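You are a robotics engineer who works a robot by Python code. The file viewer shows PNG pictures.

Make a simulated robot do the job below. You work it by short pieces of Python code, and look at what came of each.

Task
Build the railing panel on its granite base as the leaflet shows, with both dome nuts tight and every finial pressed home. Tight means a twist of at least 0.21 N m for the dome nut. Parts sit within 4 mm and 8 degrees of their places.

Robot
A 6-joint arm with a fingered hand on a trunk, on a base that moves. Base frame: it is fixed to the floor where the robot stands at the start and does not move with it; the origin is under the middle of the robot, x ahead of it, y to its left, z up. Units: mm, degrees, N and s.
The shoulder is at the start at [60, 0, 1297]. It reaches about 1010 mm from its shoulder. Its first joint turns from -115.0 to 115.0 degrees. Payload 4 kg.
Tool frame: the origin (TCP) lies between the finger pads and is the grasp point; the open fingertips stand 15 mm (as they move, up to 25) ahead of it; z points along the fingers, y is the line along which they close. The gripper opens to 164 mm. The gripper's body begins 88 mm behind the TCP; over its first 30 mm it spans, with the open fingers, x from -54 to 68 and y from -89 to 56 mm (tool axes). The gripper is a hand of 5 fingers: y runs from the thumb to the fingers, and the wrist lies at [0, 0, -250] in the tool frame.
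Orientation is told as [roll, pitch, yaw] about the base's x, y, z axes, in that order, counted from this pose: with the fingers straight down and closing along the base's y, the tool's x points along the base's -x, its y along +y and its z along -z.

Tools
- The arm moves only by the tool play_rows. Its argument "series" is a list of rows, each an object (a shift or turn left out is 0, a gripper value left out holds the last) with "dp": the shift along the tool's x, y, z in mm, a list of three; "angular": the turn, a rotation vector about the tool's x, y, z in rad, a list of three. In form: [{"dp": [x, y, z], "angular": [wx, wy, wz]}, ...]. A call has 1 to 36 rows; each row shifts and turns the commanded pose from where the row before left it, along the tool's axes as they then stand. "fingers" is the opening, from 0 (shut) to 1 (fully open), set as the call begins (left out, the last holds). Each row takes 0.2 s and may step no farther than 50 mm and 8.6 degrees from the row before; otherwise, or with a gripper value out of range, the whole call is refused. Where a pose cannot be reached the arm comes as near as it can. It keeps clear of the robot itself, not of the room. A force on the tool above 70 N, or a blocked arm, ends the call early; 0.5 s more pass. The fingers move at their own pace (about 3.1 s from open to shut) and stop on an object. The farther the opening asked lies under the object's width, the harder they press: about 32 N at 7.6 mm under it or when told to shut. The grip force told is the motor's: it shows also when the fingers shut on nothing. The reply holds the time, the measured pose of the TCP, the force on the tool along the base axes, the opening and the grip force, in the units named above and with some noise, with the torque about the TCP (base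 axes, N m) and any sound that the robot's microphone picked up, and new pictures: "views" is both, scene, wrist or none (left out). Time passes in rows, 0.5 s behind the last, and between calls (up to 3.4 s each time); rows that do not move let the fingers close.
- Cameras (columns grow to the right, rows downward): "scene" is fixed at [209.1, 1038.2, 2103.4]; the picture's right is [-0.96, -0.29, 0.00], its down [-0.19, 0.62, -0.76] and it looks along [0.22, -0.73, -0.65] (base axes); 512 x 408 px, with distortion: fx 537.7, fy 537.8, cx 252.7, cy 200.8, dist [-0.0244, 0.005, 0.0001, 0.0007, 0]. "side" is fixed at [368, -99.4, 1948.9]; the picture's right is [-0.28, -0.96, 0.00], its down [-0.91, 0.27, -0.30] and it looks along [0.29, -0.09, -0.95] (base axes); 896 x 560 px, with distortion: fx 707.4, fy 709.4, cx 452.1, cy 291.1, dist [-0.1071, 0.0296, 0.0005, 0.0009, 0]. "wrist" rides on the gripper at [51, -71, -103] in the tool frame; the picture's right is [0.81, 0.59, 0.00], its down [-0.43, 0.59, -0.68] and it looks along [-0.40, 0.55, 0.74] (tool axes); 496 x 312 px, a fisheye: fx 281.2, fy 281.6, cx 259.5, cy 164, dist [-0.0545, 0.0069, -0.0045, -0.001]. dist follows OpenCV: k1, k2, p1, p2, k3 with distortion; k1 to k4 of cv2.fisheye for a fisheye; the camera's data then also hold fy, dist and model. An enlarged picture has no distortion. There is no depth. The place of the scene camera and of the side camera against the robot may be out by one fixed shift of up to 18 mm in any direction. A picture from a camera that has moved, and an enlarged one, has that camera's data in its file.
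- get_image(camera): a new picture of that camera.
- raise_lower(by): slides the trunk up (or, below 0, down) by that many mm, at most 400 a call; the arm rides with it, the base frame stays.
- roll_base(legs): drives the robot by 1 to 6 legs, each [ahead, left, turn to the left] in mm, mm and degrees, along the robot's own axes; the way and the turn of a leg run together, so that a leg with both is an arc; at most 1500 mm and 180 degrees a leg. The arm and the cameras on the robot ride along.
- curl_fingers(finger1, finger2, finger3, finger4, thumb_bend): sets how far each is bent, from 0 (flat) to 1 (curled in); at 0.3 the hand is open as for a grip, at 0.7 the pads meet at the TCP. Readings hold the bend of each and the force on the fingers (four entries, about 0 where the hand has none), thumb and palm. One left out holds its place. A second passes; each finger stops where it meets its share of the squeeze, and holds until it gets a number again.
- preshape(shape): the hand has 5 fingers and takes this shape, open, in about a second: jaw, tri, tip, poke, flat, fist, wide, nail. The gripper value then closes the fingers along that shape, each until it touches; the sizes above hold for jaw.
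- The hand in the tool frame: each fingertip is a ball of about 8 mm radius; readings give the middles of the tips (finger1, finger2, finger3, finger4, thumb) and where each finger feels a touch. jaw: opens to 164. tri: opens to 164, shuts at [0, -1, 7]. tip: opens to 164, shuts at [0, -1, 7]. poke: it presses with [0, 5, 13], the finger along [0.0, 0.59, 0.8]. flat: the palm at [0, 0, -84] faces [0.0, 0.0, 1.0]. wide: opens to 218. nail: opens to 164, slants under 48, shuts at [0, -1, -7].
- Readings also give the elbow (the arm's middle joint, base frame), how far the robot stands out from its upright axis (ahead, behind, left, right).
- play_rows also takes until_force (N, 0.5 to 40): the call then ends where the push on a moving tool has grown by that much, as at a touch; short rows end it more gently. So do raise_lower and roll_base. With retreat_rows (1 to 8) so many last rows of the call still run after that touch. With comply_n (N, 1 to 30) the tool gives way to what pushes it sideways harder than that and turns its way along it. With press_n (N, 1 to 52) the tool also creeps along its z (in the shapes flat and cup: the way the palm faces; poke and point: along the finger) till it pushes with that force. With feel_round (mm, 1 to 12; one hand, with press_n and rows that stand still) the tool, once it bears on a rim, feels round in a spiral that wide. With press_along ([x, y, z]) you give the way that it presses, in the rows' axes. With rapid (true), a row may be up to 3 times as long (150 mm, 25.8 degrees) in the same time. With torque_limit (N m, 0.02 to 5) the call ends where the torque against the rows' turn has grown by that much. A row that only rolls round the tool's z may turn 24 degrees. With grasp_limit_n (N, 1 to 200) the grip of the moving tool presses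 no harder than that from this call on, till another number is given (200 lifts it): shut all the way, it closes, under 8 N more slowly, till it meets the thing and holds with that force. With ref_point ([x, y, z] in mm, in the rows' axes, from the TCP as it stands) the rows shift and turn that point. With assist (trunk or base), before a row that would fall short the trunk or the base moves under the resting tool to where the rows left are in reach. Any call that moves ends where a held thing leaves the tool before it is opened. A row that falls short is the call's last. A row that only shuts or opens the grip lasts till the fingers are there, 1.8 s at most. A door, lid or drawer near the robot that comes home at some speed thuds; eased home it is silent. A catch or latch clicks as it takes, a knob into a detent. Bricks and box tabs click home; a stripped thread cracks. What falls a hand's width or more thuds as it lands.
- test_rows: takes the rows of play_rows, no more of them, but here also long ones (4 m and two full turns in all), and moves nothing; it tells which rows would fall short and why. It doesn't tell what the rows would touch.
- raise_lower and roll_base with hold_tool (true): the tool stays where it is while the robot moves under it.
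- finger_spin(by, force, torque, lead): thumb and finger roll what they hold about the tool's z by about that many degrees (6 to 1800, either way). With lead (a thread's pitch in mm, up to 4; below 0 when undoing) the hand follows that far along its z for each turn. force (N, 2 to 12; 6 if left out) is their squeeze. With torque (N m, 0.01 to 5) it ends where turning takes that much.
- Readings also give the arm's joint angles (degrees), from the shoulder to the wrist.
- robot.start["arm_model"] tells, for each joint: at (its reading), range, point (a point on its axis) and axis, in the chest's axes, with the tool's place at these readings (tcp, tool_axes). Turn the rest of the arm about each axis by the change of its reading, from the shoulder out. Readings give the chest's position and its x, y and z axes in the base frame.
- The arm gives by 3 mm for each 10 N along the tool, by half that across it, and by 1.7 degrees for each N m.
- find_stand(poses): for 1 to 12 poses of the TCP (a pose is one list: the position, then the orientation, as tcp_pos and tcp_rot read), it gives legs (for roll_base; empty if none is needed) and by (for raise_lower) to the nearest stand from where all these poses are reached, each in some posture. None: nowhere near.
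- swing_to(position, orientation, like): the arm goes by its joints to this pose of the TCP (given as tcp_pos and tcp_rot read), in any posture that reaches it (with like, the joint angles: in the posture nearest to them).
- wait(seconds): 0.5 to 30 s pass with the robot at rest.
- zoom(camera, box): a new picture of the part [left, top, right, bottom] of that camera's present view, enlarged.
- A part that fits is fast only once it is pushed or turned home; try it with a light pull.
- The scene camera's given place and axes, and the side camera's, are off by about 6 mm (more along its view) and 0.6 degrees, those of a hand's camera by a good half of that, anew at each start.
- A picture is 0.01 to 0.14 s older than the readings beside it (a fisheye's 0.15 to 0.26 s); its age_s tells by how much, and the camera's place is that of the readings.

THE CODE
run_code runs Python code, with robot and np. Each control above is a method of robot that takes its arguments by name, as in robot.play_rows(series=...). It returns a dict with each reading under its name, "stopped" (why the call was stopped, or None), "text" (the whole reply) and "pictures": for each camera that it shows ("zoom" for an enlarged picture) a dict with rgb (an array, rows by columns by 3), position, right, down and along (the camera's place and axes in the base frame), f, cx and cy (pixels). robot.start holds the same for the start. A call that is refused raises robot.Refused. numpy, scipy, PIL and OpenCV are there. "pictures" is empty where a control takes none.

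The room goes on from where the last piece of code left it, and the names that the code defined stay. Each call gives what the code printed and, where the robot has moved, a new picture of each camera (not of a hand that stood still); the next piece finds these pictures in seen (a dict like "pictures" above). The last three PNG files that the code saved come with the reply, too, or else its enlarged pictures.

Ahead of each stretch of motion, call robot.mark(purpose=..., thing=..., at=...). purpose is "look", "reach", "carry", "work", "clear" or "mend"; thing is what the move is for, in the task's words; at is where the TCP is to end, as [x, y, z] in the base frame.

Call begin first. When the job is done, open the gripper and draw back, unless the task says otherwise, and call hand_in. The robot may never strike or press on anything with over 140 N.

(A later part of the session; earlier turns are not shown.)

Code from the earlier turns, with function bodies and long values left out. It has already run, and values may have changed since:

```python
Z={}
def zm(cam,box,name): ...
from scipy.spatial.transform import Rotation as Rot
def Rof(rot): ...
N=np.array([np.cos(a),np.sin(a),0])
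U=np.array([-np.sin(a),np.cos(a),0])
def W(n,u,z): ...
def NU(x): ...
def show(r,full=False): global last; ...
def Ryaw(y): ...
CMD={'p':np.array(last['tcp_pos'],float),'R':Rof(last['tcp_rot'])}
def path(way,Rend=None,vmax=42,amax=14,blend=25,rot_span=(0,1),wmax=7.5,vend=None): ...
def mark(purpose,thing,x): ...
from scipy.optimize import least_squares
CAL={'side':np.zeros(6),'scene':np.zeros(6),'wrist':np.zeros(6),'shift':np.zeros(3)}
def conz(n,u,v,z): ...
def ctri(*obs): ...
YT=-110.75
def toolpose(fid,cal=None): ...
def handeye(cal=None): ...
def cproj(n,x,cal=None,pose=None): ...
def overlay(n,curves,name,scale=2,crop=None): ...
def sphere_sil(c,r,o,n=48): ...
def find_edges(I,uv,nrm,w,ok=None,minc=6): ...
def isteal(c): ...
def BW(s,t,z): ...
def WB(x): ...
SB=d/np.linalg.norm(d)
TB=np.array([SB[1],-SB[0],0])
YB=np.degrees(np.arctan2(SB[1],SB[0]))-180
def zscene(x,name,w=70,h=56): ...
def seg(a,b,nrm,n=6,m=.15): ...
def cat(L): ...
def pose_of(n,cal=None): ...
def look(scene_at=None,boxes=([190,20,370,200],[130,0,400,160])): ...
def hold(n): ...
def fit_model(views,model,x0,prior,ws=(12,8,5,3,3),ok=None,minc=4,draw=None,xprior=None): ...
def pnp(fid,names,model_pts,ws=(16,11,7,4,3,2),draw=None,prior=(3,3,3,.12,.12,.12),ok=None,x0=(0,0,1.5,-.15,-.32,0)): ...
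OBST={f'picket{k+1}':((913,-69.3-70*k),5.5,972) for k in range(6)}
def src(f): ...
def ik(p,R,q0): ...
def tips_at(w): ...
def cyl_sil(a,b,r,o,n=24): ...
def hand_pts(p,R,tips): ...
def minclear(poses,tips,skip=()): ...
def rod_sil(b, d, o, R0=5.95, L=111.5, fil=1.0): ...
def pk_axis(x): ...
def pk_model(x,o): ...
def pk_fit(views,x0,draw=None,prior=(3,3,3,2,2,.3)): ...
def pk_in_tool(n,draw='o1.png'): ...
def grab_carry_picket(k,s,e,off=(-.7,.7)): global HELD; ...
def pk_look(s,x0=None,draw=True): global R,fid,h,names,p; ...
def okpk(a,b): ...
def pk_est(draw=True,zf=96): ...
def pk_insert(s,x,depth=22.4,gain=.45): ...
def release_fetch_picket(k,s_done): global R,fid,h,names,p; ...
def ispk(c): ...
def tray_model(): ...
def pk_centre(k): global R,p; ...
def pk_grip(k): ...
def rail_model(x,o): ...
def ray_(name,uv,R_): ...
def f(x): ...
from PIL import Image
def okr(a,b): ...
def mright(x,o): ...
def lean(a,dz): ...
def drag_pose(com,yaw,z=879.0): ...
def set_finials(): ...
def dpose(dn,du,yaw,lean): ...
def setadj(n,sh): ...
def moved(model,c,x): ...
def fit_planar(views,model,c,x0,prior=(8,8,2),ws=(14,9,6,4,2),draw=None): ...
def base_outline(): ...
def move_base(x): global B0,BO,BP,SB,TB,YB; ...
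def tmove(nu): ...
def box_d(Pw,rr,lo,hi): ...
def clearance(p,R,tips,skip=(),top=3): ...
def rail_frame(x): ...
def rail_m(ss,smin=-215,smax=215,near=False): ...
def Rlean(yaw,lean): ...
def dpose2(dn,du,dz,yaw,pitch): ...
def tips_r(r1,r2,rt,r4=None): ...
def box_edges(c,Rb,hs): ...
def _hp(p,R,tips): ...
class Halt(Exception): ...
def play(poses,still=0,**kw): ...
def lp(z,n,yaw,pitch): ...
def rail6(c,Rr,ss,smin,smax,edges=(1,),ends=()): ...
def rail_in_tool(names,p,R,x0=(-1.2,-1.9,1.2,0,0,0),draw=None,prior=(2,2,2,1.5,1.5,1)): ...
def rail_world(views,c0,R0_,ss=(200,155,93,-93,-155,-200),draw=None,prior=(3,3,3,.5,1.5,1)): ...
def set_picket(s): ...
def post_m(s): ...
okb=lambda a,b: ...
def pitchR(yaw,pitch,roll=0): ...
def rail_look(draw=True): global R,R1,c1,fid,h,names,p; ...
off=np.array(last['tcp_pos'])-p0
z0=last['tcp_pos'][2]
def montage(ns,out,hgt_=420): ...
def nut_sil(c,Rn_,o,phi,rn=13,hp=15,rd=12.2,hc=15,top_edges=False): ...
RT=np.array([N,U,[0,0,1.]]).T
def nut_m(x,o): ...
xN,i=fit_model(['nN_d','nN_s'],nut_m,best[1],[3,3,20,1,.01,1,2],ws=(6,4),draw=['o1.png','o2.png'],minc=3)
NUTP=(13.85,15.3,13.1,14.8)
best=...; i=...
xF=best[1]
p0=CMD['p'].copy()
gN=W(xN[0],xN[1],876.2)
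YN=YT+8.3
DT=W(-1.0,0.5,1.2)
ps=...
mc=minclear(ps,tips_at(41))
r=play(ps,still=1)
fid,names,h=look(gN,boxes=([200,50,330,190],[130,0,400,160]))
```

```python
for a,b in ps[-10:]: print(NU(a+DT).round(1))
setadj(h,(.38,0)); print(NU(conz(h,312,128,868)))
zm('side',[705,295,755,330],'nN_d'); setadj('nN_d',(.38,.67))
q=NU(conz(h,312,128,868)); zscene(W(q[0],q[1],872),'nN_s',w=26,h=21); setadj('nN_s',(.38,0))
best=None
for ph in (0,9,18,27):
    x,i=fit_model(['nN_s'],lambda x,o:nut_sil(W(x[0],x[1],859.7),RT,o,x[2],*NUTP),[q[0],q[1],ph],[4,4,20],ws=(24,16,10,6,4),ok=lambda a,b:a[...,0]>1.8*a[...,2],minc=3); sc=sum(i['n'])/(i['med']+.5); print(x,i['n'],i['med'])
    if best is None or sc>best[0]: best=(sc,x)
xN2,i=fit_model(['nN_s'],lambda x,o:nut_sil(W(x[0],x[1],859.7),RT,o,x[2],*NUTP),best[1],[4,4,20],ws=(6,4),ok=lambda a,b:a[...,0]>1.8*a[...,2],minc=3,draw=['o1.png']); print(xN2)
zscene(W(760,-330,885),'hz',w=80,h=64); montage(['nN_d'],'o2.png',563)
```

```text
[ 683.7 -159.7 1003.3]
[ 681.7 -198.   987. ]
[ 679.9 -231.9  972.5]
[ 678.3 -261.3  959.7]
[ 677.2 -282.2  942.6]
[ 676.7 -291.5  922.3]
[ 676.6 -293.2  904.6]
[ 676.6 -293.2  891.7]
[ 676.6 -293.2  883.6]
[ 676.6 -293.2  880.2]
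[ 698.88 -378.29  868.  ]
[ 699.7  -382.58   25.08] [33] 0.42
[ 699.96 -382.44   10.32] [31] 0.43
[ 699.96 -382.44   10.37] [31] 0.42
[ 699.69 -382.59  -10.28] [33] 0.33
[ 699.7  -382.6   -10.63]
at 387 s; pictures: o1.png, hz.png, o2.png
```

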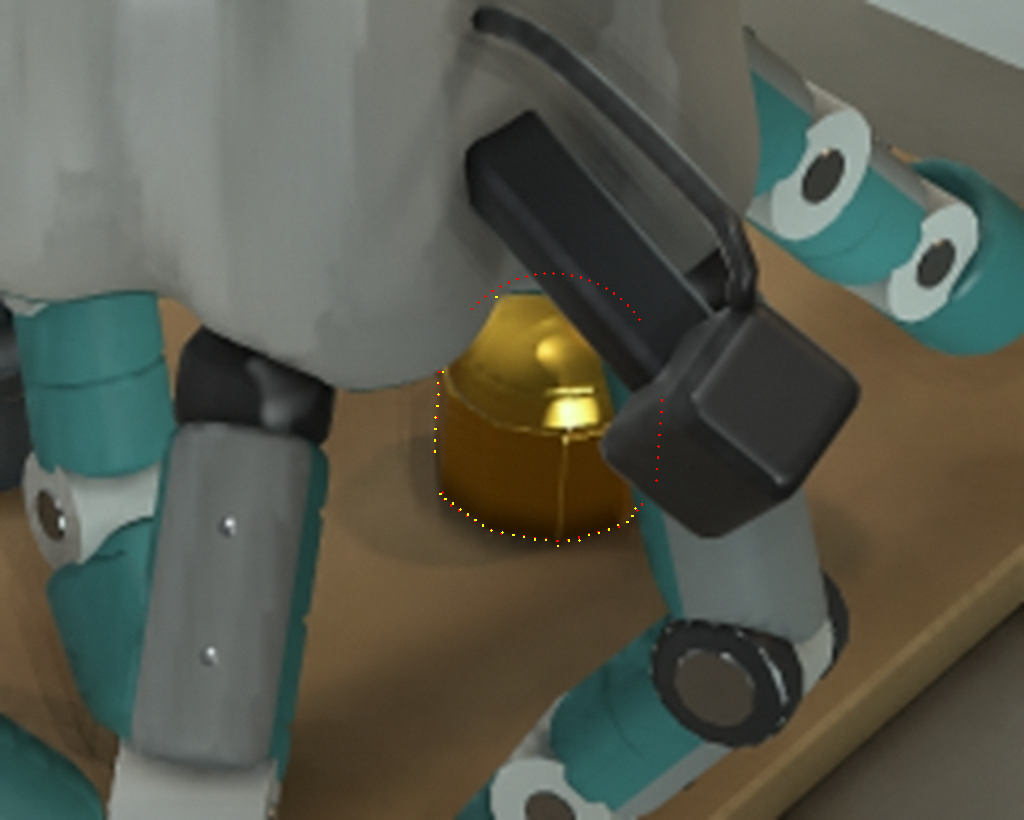

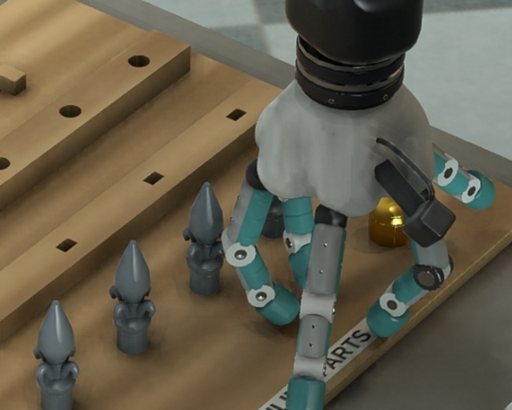

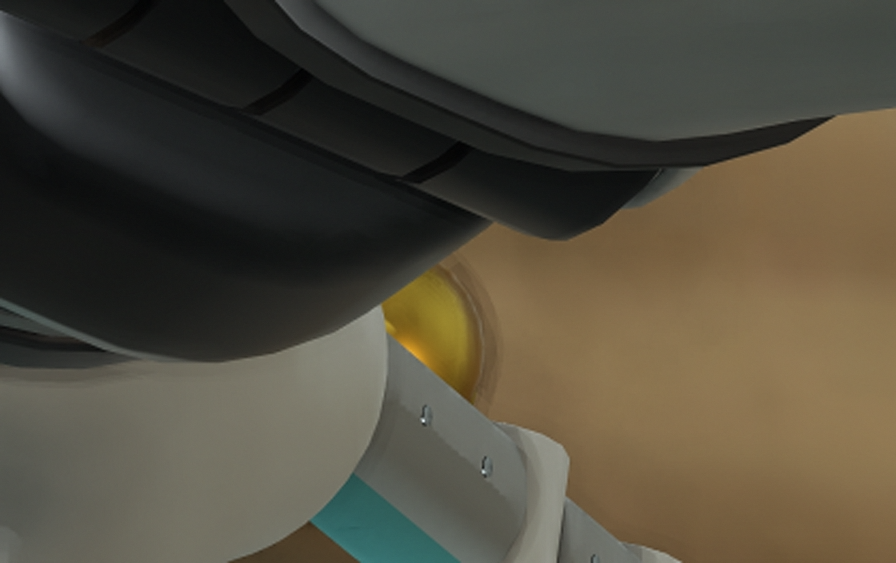

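```python
p0=CMD['p'].copy(); gN=W(xN2[0],xN2[1],876.2); YN=YT+(xN2[2]+18-36); print(YN-YT)
DT=W(-.3,0.5,.6)
mark('reach','dome nut',gN)
OBST['nutN']=((xN2[0],xN2[1]),14,888)
ps=path([p0+[0,0,52],gN-DT+[0,0,56],gN-DT+[0,0,24]],Ryaw(YN),vmax=24,amax=7,vend=5,blend=[25,20],rot_span=(.15,.8))
ps+=[(gN-DT+[0,0,z],Ryaw(YN)) for z in ()]
mc=minclear([(a+DT,b) for a,b in ps],tips_at(41)); print(len(ps),mc, clearance(gN,Ryaw(YN),tips_at(41))); assert mc[0]>3
r=play(ps,still=1)
fid,names,h=look(gN,boxes=([200,50,330,190],[130,0,400,160]))
def okn(a,b): return (a[...,0]>1.8*a[...,2])&~isteal(b)
def nut_in_tool(names,x0,draw=None,free_tilt=False,prior=(3,3,2)):
    p_,R_=toolpose(fid); best=None
    def m(x,o):
        Rn_=R_@Rot.from_rotvec(np.radians([x[4],x[5],0])).as_matrix()@np.diag([1,-1,-1.]); return nut_sil(p_+R_@x[:3],Rn_,o,x[3],*NUTP)
    tl=3 if free_tilt else .05
    for ph in (0,12,24):
        x,i=fit_model(names,m,[*x0,ph,0,0],[*prior,20,tl,tl],ws=(20,12,8,5,3),ok=okn,minc=3); sc=sum(i['n'])/(i['med']+.5)
        if best is None or sc>best[0]: best=(sc,x)
    x,i=fit_model(names,m,best[1],[*prior,20,tl,tl],ws=(4,3),ok=okn,minc=3,draw=draw); print('nut foot in tool',x,i); return x
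xn=nut_in_tool(names,(0,0,40.5),draw=['o1.png','o2.png'])
```

```text
-28.626379681927233
12 (6.1, 'nutN', 11) [('nutN', 5.0), ('fin5a', 7.4), ('fin5s3', 9.2)]
t 390.2 stop None | nuz [ 700.67 -383.6   900.5 ] rot [0.2, 0.2, -139.5] F [ 0.66  0.25 -0.4 ] M [0.01, 0.0, 0.04] w 40.4 grip 0.0 [0.0, 0.0, 0.1, 0.1, 0.1, 0.0]
    ["joints allow a turn about the tool's z of: [170.0, -170.0]"]
    cmd [ 700.  -383.1  899.6] meas-cmd [ 0.66 -0.51  0.9 ]
nut foot in tool [ 0.49 -0.79 40.55 -3.36  0.01 -0.01] {'n': [49, 52], 'med': 0.41, 'sd': array([0.09, 0.15, 0.26, 1.13, 0.05, 0.05])}
at 390 s; pictures: scene, wrist, side, h112.png, o1.png, o2.png
```

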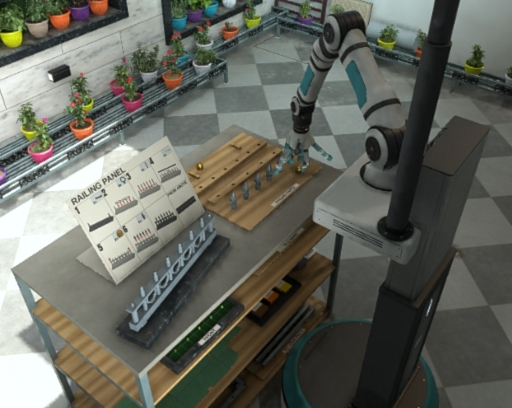

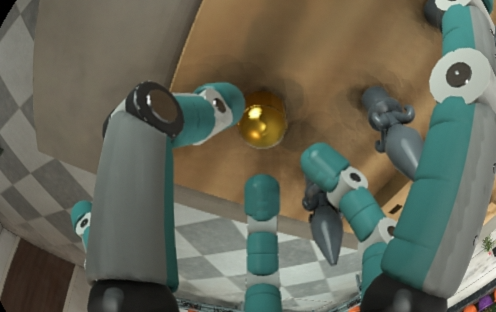

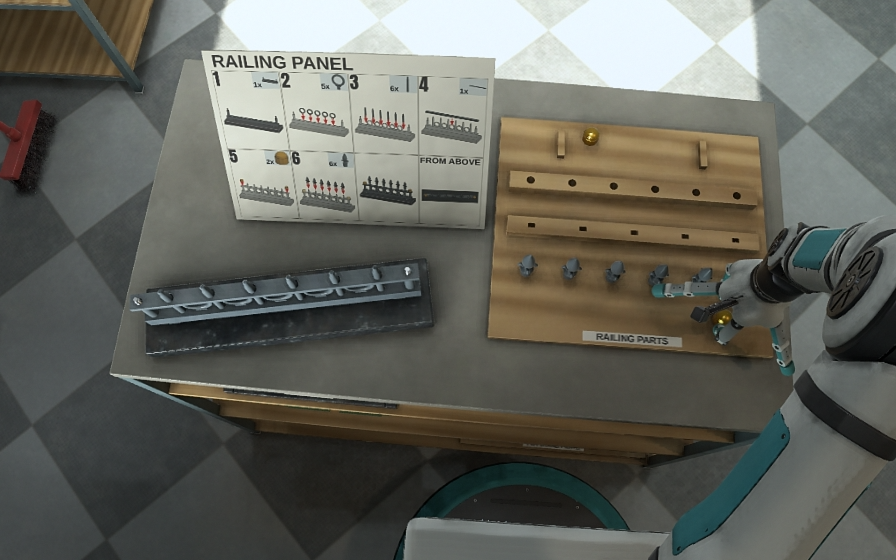

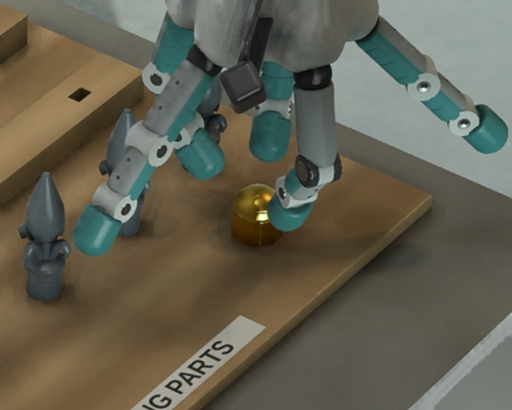

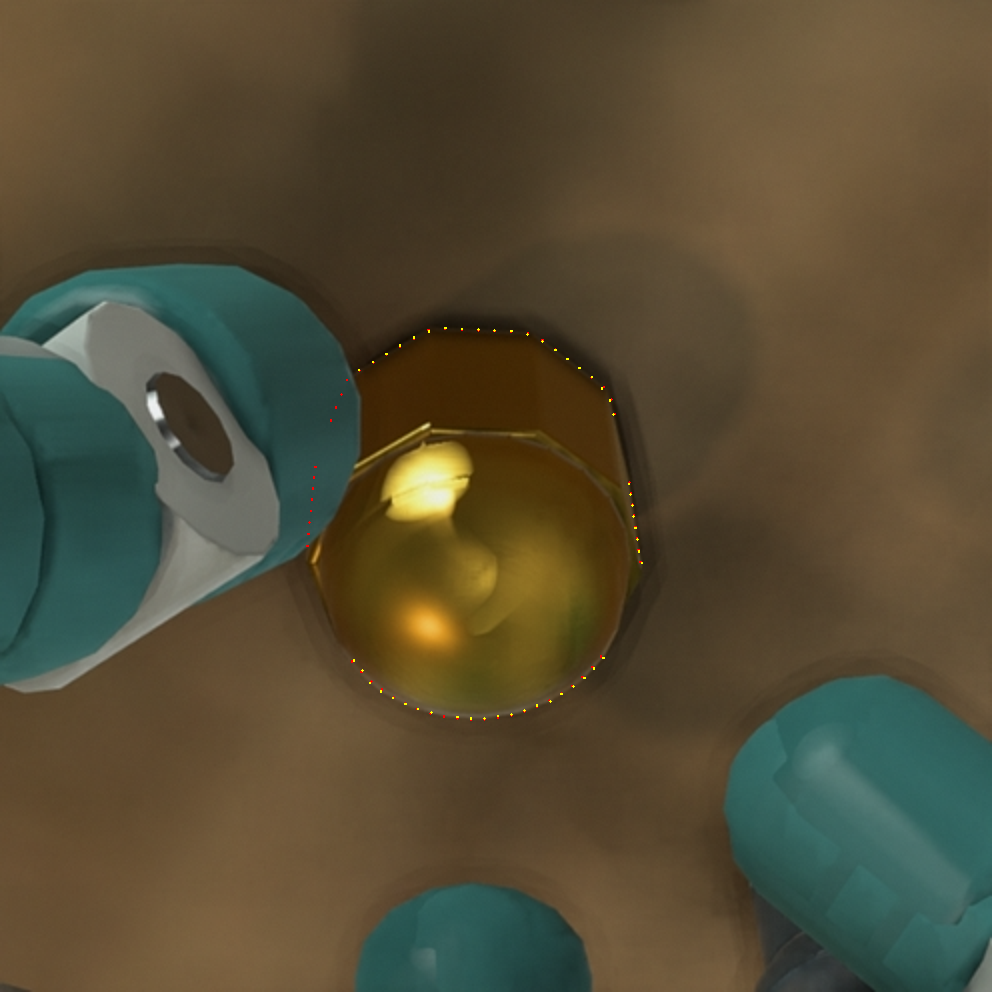

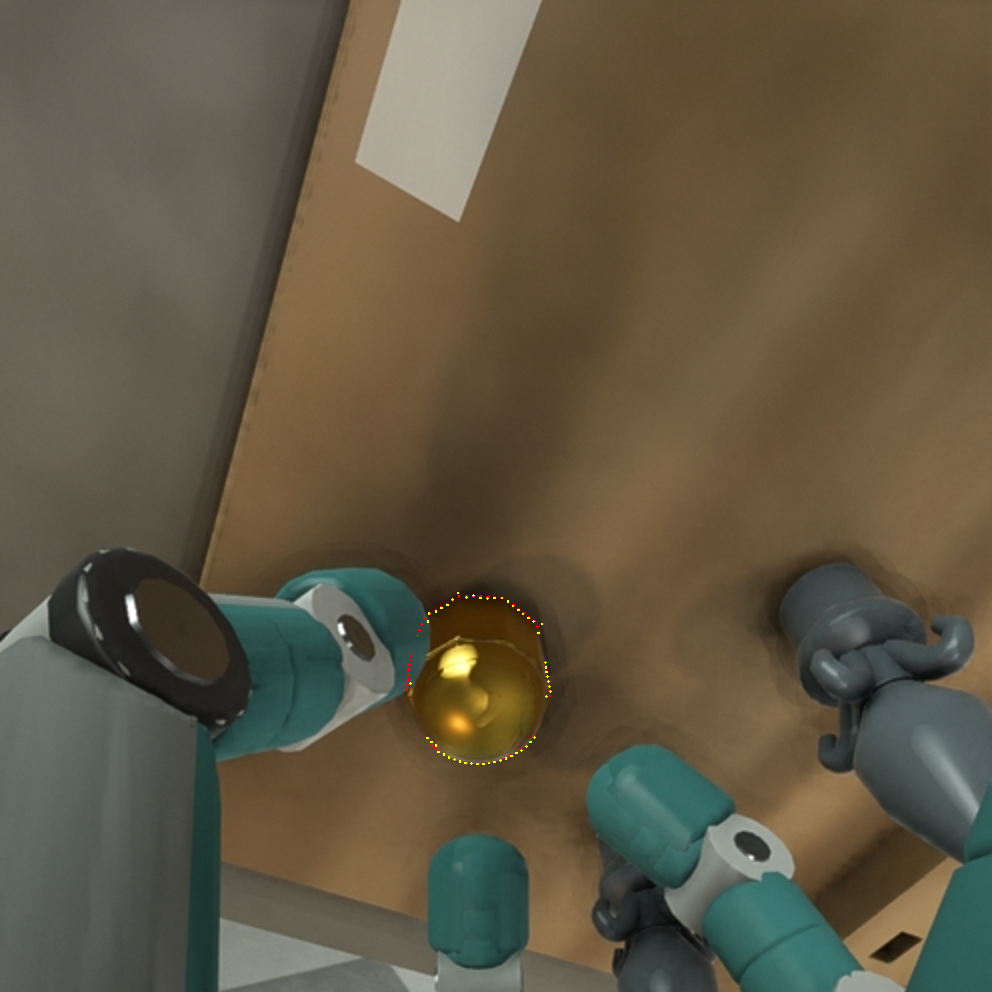

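```python
p0=CMD['p'].copy(); R_=CMD['R']; d=R_@np.array([xn[0]+.3,xn[1]-.8,0]); dz=xn[2]-16.7
r=play([(p0+f*d+[0,0,-g*dz],R_) for f,g in ((.6,.12),(1,.36),(1,.64),(1,.87),(1,1))])
r=play(hold(1),fingers=0.0,grasp_limit_n=12); print(r['fingertips'])
assert 20<r['width']<29 and min(r['finger forces'][1:3])>2
YS=YB-36; p0=CMD['p'].copy(); DT=W(-.3,1.0,1.0)
tgt=BW(-200,.2,68.6+4.5+16.7)-Ryaw(YS)@np.array([-.3,.8,0])-DT
lift=[(p0+[0,0,z],CMD['R']) for z in (2.5,8)]
CMD['p']=lift[-1][0].copy(); ps=lift+path([p0+[0,0,105],W(700,-20,1050),tgt+[0,0,42],tgt],Ryaw(YS),vmax=44,amax=12,vend=4.5,blend=[50,60,22],rot_span=(.15,.8)); CMD['p']=p0
OBST.pop('nutN',None); OBST['postR']=(OBST['postR'][0],8,974); OBST['postL']=(OBST['postL'][0],8,974)
HELD=[((0,0,4),13)]; mc=minclear([(a+DT,b) for a,b in ps],tips_r(94,21,21)),minclear([(a+DT,b) for a,b in ps],tips_r(118,21,21)); HELD=[]; print(len(ps),mc); assert min(m[0] for m in mc)>3
mark('carry','dome nut',BW(-200,0,74))
r=play(ps,still=1); print(r['fingertips'])
fid,names,h=look(BW(-200,0,75),boxes=([200,70,330,200],[130,0,400,160]))
zscene(BW(-200,0,75),'scR',w=36,h=29); setadj('scR',(.38,0)); setadj(h,(.38,0))
```

```text
t 391.5 stop None | nuz [ 699.44 -381.18  876.4 ] rot [0.2, 0.2, -139.5] F [ 0.35 -0.08  0.1 ] M [0.0, 0.03, 0.0] w 40.4 grip 0.2 [0.0, 0.1, 0.0, 0.1, 0.0, 0.0]
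    ["joints allow a turn about the tool's z of: [170.0, -170.0]"]
    cmd [ 698.99 -381.64  875.75] meas-cmd [0.45 0.46 0.65]
t 392.8 stop None | nuz [ 700.08 -381.47  875.4 ] rot [0.2, 0.2, -139.5] F [-0.68 -0.47 -1.4 ] M [-0.02, -0.02, 0.02] w 22.6 grip 8.4 [0.0, 4.5, 5.4, 0.0, 8.0, 0.0]
    ['mean force: [-0.13, 0.5, 0.33]', 'touch: [-, [7.7, 12.3, 7.8], [-9.8, 12.0, 5.9], -, [-2.2, -12.6, 6.5]]', "joints allow a turn about the tool's z of: [170.0, -170.0]"]
    cmd [ 698.99 -381.64  875.75] meas-cmd [ 1.1   0.17 -0.35]
[[109.6, -35.5, -7.7], [12.0, 15.7, 6.9], [-12.4, 17.6, 6.3], [-108.9, -34.8, -7.1], [-0.1, -17.8, 6.5]]
23 ((7.5, 'fin5a', 0), (7.5, 'fin5a', 0))
t 398.7 stop None | nuz [ 707.97  116.23 1007.5 ] rot [0.0, 0.1, -135.9] F [-0.28 -0.11 -0.8 ] M [0.0, -0.02, -0.02] w 22.5 grip 12.2 [0.0, 5.0, 8.2, 0.0, 10.0, 0.0]
    ['touch: [-, [7.1, 10.4, 6.5], [-10.8, 12.6, 5.9], -, [-1.6, -12.4, 7.6]]', "joints allow a turn about the tool's z of: [110.0, -220.0]"]
    cmd [ 705.61  116.75 1005.81] meas-cmd [ 2.37 -0.52  1.69]
[[92.2, -29.9, 4.4], [11.3, 14.9, 6.2], [-12.4, 17.3, 5.5], [-88.5, -29.1, 6.1], [0.4, -18.7, 6.4]]
at 399 s; pictures: scene, wrist, side, w113_1.png, h113.png, scR.png
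```

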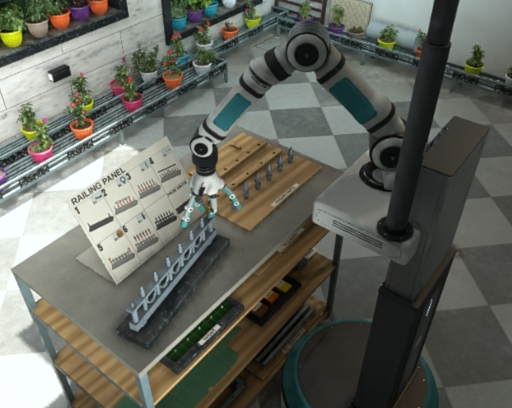

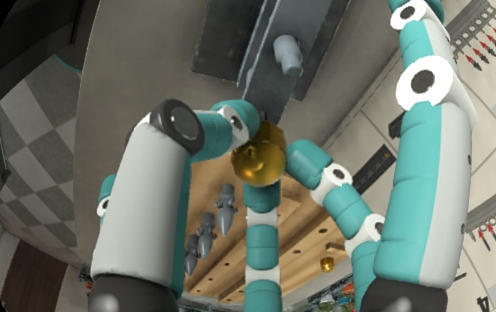

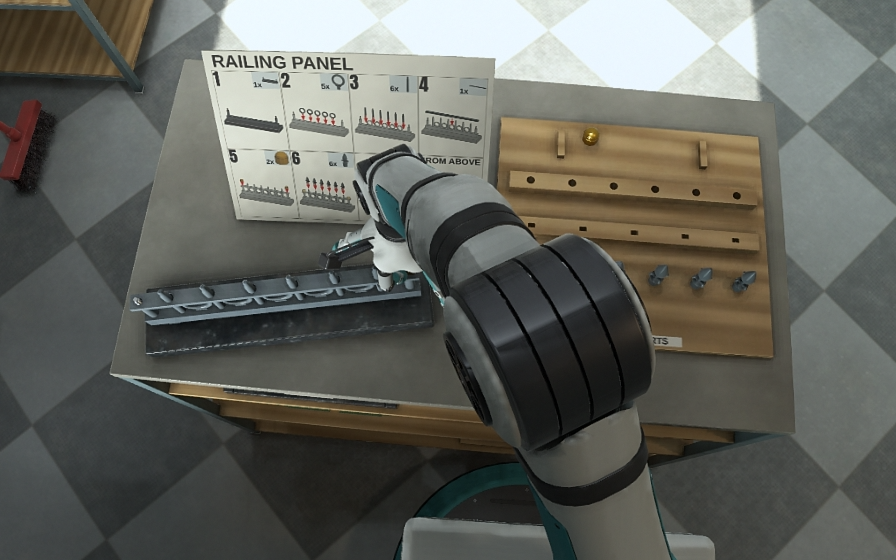

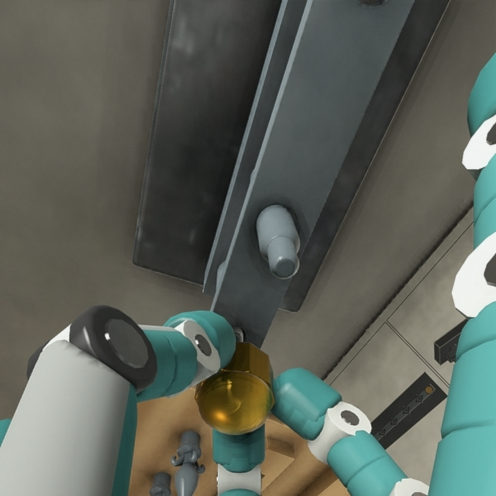

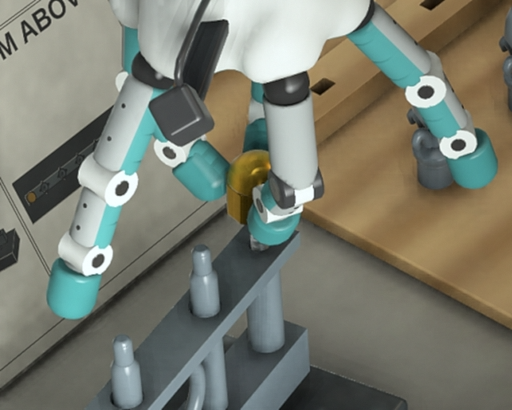

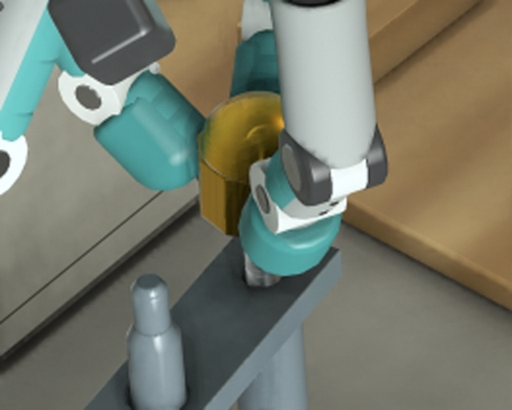

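```python
ZR=57.0
def panel_pts(o,pk=(-155,),studs=(-200,),srange=(-215,215),rail_off=(-.7,.2)):
    up=np.array([0,0,1.]); L=[]; ds,dt=rail_off
    for k in (1,-1): L.append(seg(BW(srange[0]+ds,k*12+dt,ZR),BW(srange[1]+ds,k*12+dt,ZR),k*TB,50,.01))
    for k in (1,-1):
        if k*215 in srange: L.append(seg(BW(k*215+ds,-12+dt,ZR),BW(k*215+ds,12+dt,ZR),k*SB,8,.08))
    for s in pk:
        b=BW(s,0,89.4); P,Nn=rod_sil(b-112*up,up,o,L=112); L.append((P[105:],Nn[105:])); L.append(cyl_sil(BW(s,0,59),BW(s,0,73),5.95,o,n=10))
    for s in studs: L.append(cyl_sil(BW(s,0,58),BW(s,0,66),4,o,n=6))
    L+=[seg(BW(max(srange[0]-14,-229),k*53.5,-38.5),BW(min(srange[1]+14,229),k*53.5,-38.5),k*TB,30,.03) for k in (1,-1)]
    L+=[seg(BW(k*229,-53.5,-38.5),BW(k*229,53.5,-38.5),k*SB,20,.05) for k in (1,-1) if k*215 in srange]
    return cat(L)
def camo(): 
    return np.array(last['tcp_pos'])+Rof(last['tcp_rot'])@handeye()[0]
okp=lambda a,b:~isteal(a)&~isteal(b)&(a[...,0]<1.6*a[...,2])&(b[...,0]<2.2*b[...,2])
p,R=pnp(fid,names,panel_pts(camo(),srange=(-215,-90)),x0=(-1,0,0,0,0,0),prior=(2,2,2,.2,.2,.2),ok=okp,draw=['o4.png','o1.png'])
print('tool in B',WB(p),'read',WB(np.array(last['tcp_pos'])))
xn=nut_in_tool(names,(-.3,.8,16.7),draw=['o2.png','o5.png'],free_tilt=True,prior=(2,2,1))
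foot=p+R@xn[:3]; print('foot in B',WB(foot))
def nut_world(views,foot,phi=None,draw=None,prior=(1.5,1.5,1.5)):
    RBs=np.array([SB,np.cross([0,0,1.],SB),[0,0,1.]]).T; best=None
    m=lambda x,o:nut_sil(BW(*x[:3]),RBs,o,x[3],*NUTP)
    for ph in (0,12,24):
        x,i=fit_model(views,m,[*WB(foot),ph],[*prior,20],ws=(12,8,5,3),ok=lambda a,b:(a[...,0]>1.6*a[...,2])&(b[...,0]<1.5*b[...,2]),minc=3); sc=sum(i['n'])/(i['med']+.5)
        if best is None or sc>best[0]: best=(sc,x)
    x,i=fit_model(views,m,best[1],[*prior,20],ws=(4,3),ok=lambda a,b:(a[...,0]>1.6*a[...,2])&(b[...,0]<1.5*b[...,2]),minc=3,draw=draw); print('nut (fixed cams)',x,i); return x
xs=nut_world(['scR'],foot,draw=['o3.png'])
```

```text
f113 pnp d [ 0.63  0.21 -1.76] [-0.3   0.   -0.08] [60, 185] 0.27 [0.05 0.09 0.18]
tool in B [-200.49    2.76   89.17] read [-201.28    2.07   90.49]
nut foot in tool [-4.44  4.51 18.95 -3.86 -4.99 -6.97] {'n': [35, 37], 'med': 0.41, 'sd': array([0.16, 0.22, 0.57, 1.  , 1.27, 0.97])}
foot in B [-206.82    3.82   70.24]
nut (fixed cams) [-207.52    3.79   70.93   27.96] {'n': [21], 'med': 0.44, 'sd': array([0.94, 0.65, 0.97, 2.34])}
at 399 s; pictures: o2.png, o5.png, o3.png
```

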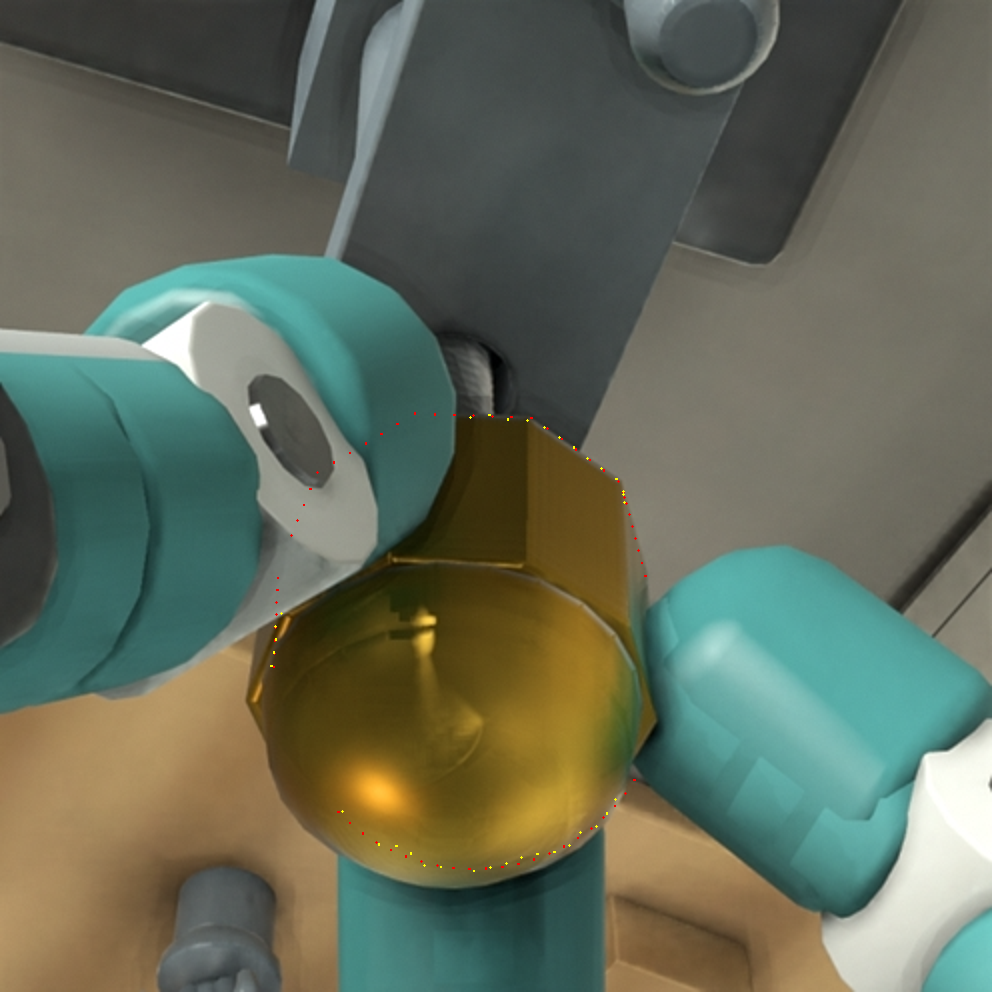

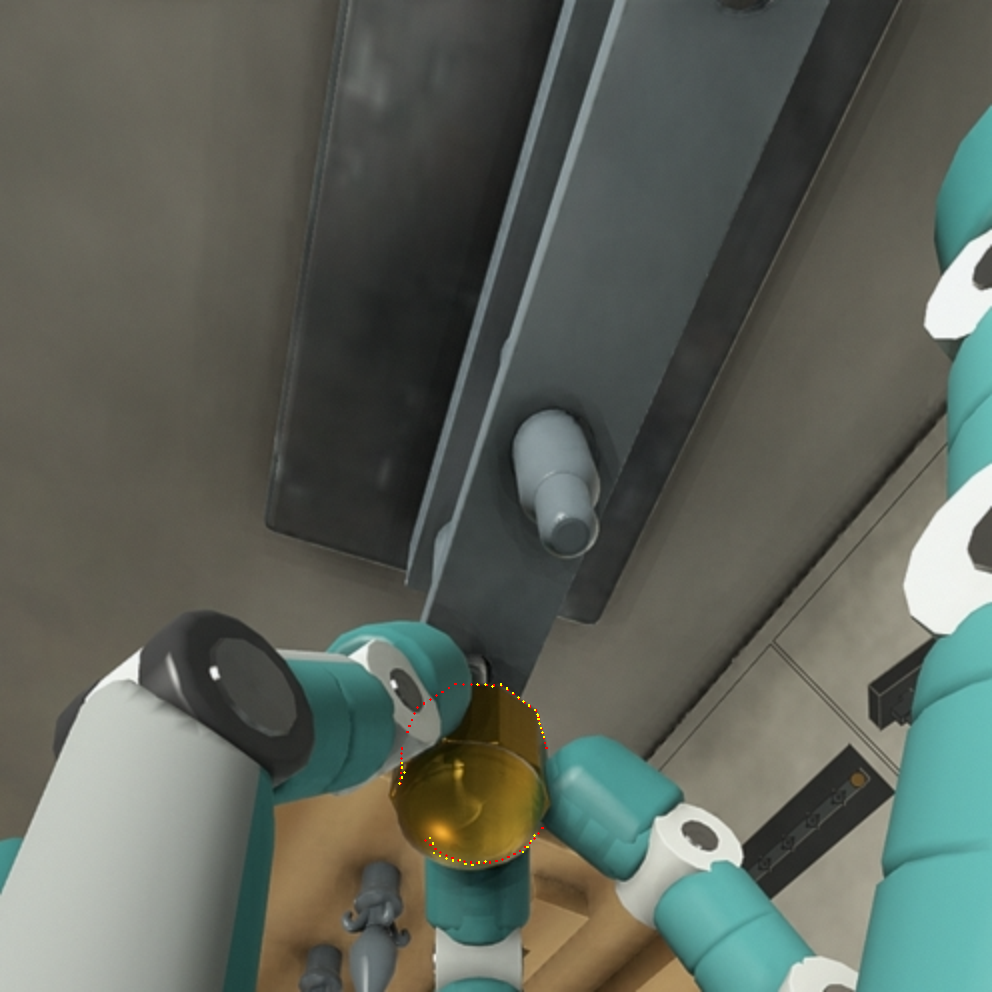

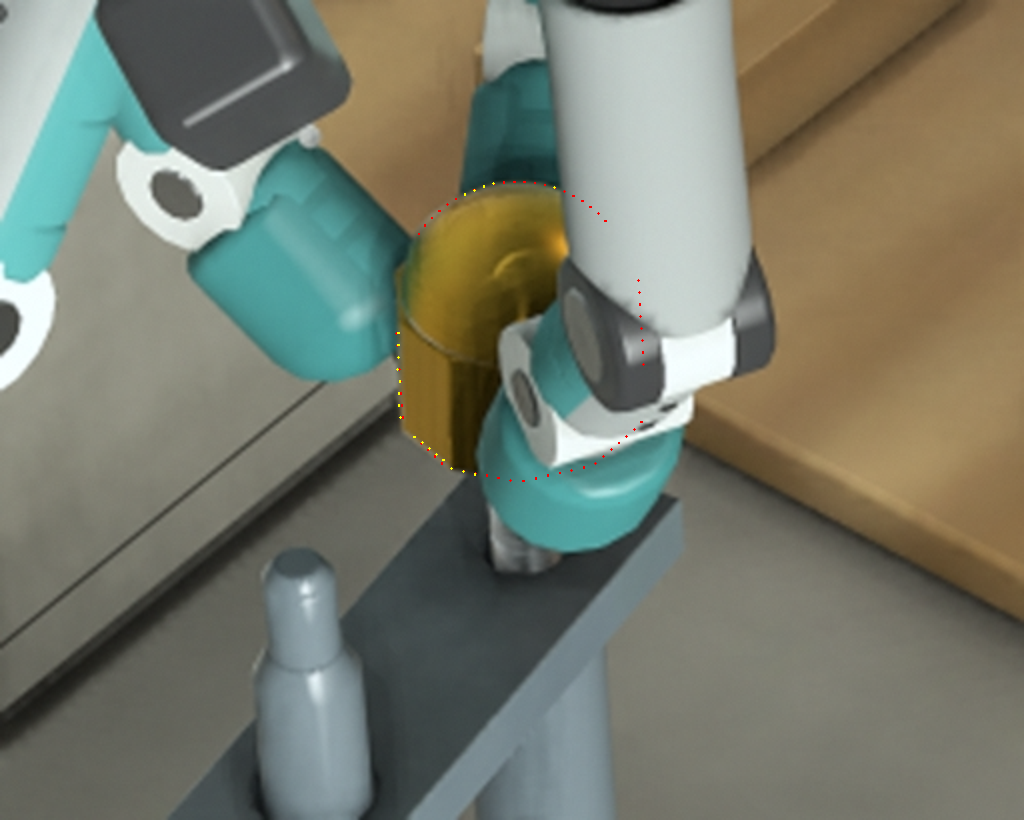

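```python
zm('wrist',[150,10,400,230],'wA')
zscene(BW(-200,0,75),'hA',50,40)
print(Z['wA']['rgb'].shape, Z['hA']['rgb'].shape)
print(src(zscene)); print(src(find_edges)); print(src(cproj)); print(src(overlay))
print(last['text'])
```

```text
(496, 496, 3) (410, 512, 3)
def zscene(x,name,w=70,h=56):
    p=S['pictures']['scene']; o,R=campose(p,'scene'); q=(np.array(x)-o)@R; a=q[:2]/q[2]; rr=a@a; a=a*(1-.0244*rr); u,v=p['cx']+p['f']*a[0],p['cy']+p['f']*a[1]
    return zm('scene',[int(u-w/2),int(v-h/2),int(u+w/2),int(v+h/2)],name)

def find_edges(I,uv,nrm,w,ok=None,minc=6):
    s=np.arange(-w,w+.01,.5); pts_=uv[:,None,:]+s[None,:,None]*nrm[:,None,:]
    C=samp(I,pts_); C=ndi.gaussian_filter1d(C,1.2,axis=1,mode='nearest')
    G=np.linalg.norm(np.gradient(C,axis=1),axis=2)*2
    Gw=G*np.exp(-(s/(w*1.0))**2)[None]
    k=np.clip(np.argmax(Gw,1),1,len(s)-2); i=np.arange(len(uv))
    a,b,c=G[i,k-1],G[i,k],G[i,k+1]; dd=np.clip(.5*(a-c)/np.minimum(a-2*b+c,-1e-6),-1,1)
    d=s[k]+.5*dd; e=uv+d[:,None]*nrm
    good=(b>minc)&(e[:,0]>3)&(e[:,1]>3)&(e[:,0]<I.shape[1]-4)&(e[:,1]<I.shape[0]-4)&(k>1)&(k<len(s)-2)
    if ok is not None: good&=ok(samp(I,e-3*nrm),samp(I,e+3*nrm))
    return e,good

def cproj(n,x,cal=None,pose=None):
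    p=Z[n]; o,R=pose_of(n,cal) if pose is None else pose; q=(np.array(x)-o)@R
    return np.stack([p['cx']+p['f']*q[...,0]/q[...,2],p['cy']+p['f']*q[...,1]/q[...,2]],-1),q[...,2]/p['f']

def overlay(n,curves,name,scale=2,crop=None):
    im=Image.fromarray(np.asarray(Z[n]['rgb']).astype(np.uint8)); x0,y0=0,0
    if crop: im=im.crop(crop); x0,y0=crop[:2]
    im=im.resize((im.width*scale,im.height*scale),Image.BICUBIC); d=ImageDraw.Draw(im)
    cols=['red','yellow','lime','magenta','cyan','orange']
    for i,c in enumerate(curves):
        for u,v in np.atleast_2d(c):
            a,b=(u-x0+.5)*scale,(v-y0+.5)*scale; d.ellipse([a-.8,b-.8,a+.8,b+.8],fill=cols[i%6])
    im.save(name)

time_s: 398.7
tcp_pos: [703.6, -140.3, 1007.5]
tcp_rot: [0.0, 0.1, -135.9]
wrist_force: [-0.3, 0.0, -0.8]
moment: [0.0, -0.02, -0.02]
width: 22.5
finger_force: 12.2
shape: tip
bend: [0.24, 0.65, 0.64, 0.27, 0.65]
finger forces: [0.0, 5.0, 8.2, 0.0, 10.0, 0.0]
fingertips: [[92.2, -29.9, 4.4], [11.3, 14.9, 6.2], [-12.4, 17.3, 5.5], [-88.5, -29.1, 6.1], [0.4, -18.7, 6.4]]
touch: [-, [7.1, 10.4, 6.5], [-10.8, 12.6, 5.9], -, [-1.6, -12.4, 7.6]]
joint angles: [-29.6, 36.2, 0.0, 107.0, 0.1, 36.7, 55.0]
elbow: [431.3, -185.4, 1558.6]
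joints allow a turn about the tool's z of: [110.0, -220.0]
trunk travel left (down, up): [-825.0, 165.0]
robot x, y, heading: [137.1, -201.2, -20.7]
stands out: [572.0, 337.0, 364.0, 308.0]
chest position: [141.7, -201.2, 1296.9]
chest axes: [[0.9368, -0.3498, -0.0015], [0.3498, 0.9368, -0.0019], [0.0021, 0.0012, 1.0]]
at 399 s; pictures: wA.png, hA.png
```

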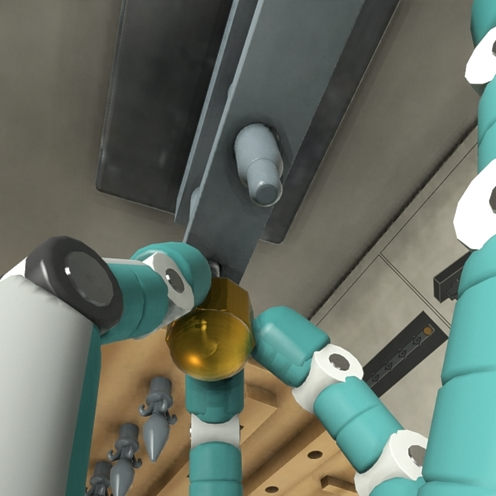

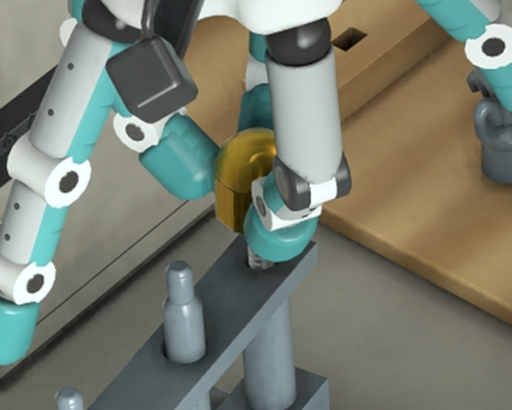

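```python
def gold(a): return (a[...,0]>2.0*a[...,2])&(a[...,0]>1.05*a[...,1])
def okn2(a,b): return gold(a)&~((b[...,0]>2.6*b[...,2])&(b[...,0]>1.05*b[...,1]))
fid,names,_=look(None,boxes=([220,110,320,200],[190,20,370,200],[130,0,400,160]))
CAL[fid]=CAL['f113'].copy()
p_,R_=toolpose(fid); print(WB(p_), WB(toolpose('f113')[0]))
def mnut(x,o):
    Rn_=R_@Rot.from_rotvec(np.radians([x[4],x[5],0])).as_matrix()@np.diag([1,-1,-1.]); return nut_sil(p_+R_@x[:3],Rn_,o,x[3],*NUTP)
for ph in (0,12,24):
    x,i=fit_model([names[0]],mnut,[-1.5,.8,16,ph,0,0],[2,2,1,20,2,2],ws=(14,10,7,5,3),ok=okn2,minc=3,draw=['nA.png']); print(x,i)
I=Z[names[0]]['rgb']; print(I.shape)
```

```text
[-200.49    2.76   89.17] [-200.49    2.76   89.17]
[-3.07  1.84 16.26 -4.88 -0.41  1.36] {'n': [11], 'med': 0.16, 'sd': array([0.15, 0.37, 0.44, 1.29, 1.85, 0.82])}
[-2.85  1.93 15.86 -0.65  0.47 -0.27] {'n': [11], 'med': 0.29, 'sd': array([0.2 , 0.47, 0.75, 1.92, 1.94, 1.34])}
[-2.85  2.17 16.1  32.26  0.09 -0.36] {'n': [10], 'med': 0.21, 'sd': array([0.24, 0.43, 0.73, 2.76, 1.96, 1.49])}
(496, 496, 3)
at 399 s; pictures: w114_1.png, w114_2.png, nA.png
```

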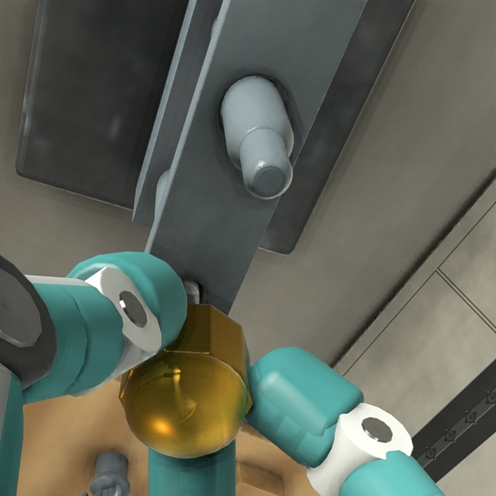

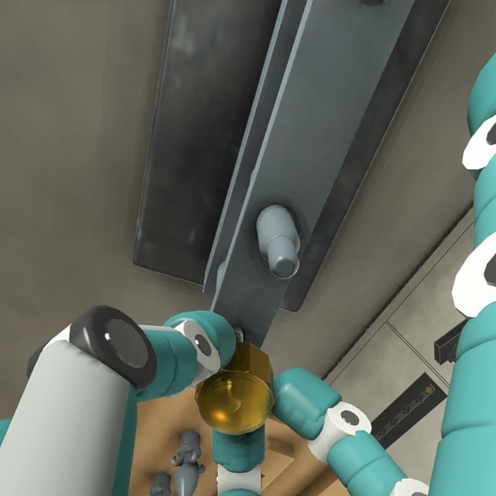

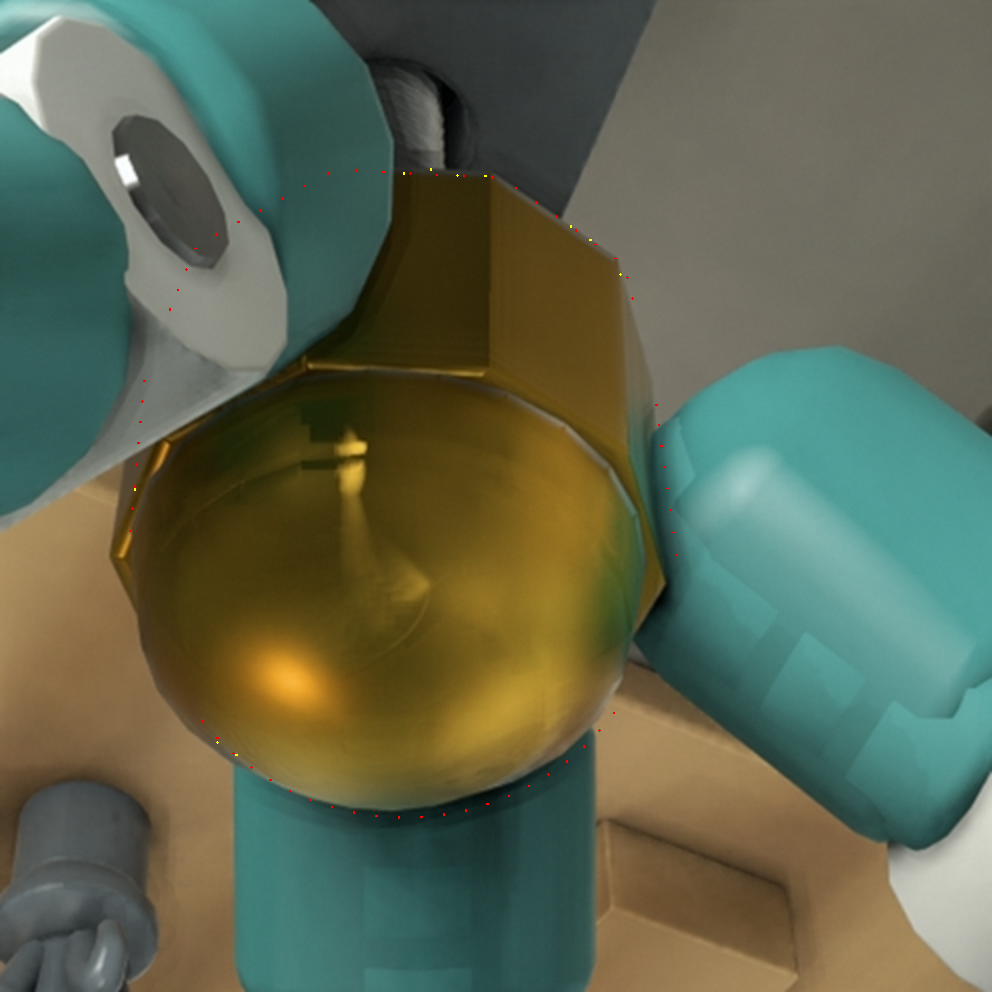

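```python
n0=names[0]
top={0:(111,557),1:(159,438),2:(307,360),3:(490,368),5:(666,584)}
foot={3:(492,176),4:(618,261)}
dome=[(390,810),(300,797),(240,762),(480,795),(560,757),(600,720),(160,692)]
def nutres(x,r=13.85,hp=15.3,sg=1):
    Rn_=R_@Rot.from_rotvec(np.radians([x[4],x[5],0])).as_matrix()@np.diag([1,-1,-1.]); c=p_+R_@x[:3]
    res=[]
    for dct,z in ((top,hp),(foot,0)):
        for k,uv in dct.items():
            a=np.radians(x[3]+sg*36*k); P=c+Rn_@np.array([r*np.cos(a),r*np.sin(a),z]); res+=list(cproj(n0,P)[0]-(np.array(uv)/2-.25))
    return np.array(res)
best=None
for sg in (1,-1):
  for ph in range(0,360,36):
    s=least_squares(lambda x:np.r_[nutres(x,sg=sg),(x[2]-16)/3,x[4]/3,x[5]/3],[-2,1,16,ph,0,0])
    if best is None or s.cost<best[0]: best=(s.cost,sg,s.x,s.fun)
print(best)
sg=best[1]
for zf in (14,15,16,17):
    s=least_squares(lambda x:np.r_[nutres(x,r=x[6],hp=x[7],sg=sg),(x[2]-zf)/.05,x[4]/3,x[5]/3],[*best[2],13.85,15.3]); print(zf,s.cost,s.x)
print(R_.T@(pose_of(n0)[0]-p_))
```

```text
(np.float64(1.9589545764667389), -1, array([ -2.45,   1.23,  14.95, 142.01,   0.36,   2.48]), array([-0.33,  0.32,  0.29, -0.94, -0.38,  0.35,  0.3 ,  0.5 ,  0.27, -0.74, -0.51, -0.03,  0.36,  0.54, -0.35,  0.12,  0.83]))
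14 1.5062034714416843 [ -1.99   0.64  14.   142.03  -0.09   2.28  13.69  15.38]
15 1.5062034712984884 [ -2.44   1.27  15.   142.03  -0.09   2.28  13.81  15.51]
16 1.506203471235807 [ -2.89   1.9   16.   142.03  -0.09   2.28  13.93  15.65]
17 1.5062034712327343 [ -3.34   2.53  17.   142.03  -0.09   2.28  14.05  15.78]
[  49.58  -71.81 -100.83]
at 399 s; pictures: none, as the robot has not moved
```

```python
NT=np.array([-2.4,1.2,15.0])
print('foot',WB(p_+R_@NT))
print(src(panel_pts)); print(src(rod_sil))
o=pose_of(n0)[0]
def ringpts(s,t,z,r,n=40):
    a=np.linspace(0,2*np.pi,n); return np.array([BW(s+r*np.cos(k),t+r*np.sin(k),z) for k in a])
cur=[np.vstack([ringpts(-200,.2,z,4) for z in (57,62,68.6)]),ringpts(-200,.2,57,5.5),np.vstack([ringpts(-155,0,z,r) for z,r in((57,6),(75.5,6),(89.5,3))])]
overlay(n0,[cproj(n0,c)[0] for c in cur],'o1.png',scale=2)
overlay(names[1],[cproj(names[1],c)[0] for c in cur],'o2.png',scale=2)
def mn(x,o): 
    Rn_=R_@np.diag([1,-1,-1.]); return nut_sil(p_+R_@x,Rn_,o,142,*NUTP)
overlay('hA',[cproj('hA',c)[0] for c in cur]+[cproj('hA',mn(NT,pose_of('hA')[0])[0])[0]],'o3.png',scale=2)
```

```text
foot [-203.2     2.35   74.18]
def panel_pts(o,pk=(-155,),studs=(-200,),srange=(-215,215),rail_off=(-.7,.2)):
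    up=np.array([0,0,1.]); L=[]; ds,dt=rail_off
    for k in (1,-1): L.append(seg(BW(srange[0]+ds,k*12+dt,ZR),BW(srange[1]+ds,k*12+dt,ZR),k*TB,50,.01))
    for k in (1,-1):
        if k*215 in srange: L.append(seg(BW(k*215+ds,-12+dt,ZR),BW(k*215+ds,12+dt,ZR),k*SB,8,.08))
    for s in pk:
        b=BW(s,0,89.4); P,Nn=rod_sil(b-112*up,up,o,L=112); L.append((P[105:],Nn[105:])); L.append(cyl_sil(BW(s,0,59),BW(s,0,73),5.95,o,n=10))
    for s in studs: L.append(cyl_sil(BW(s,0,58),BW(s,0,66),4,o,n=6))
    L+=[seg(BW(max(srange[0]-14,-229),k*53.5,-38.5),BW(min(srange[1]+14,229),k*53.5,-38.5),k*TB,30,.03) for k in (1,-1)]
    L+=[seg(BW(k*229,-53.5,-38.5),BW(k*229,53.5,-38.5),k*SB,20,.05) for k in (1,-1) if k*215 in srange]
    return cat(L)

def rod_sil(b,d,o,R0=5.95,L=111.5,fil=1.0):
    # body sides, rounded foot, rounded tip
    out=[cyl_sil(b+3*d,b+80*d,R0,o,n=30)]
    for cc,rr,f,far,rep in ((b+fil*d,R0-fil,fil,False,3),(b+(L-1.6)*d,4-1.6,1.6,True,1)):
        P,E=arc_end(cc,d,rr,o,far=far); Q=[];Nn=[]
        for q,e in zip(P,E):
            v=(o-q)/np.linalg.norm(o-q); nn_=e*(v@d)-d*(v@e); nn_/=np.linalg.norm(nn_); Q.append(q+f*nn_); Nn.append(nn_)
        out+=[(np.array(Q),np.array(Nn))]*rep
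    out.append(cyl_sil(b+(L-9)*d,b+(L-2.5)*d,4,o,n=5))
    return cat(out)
at 399 s; pictures: o1.png, o2.png, o3.png
```

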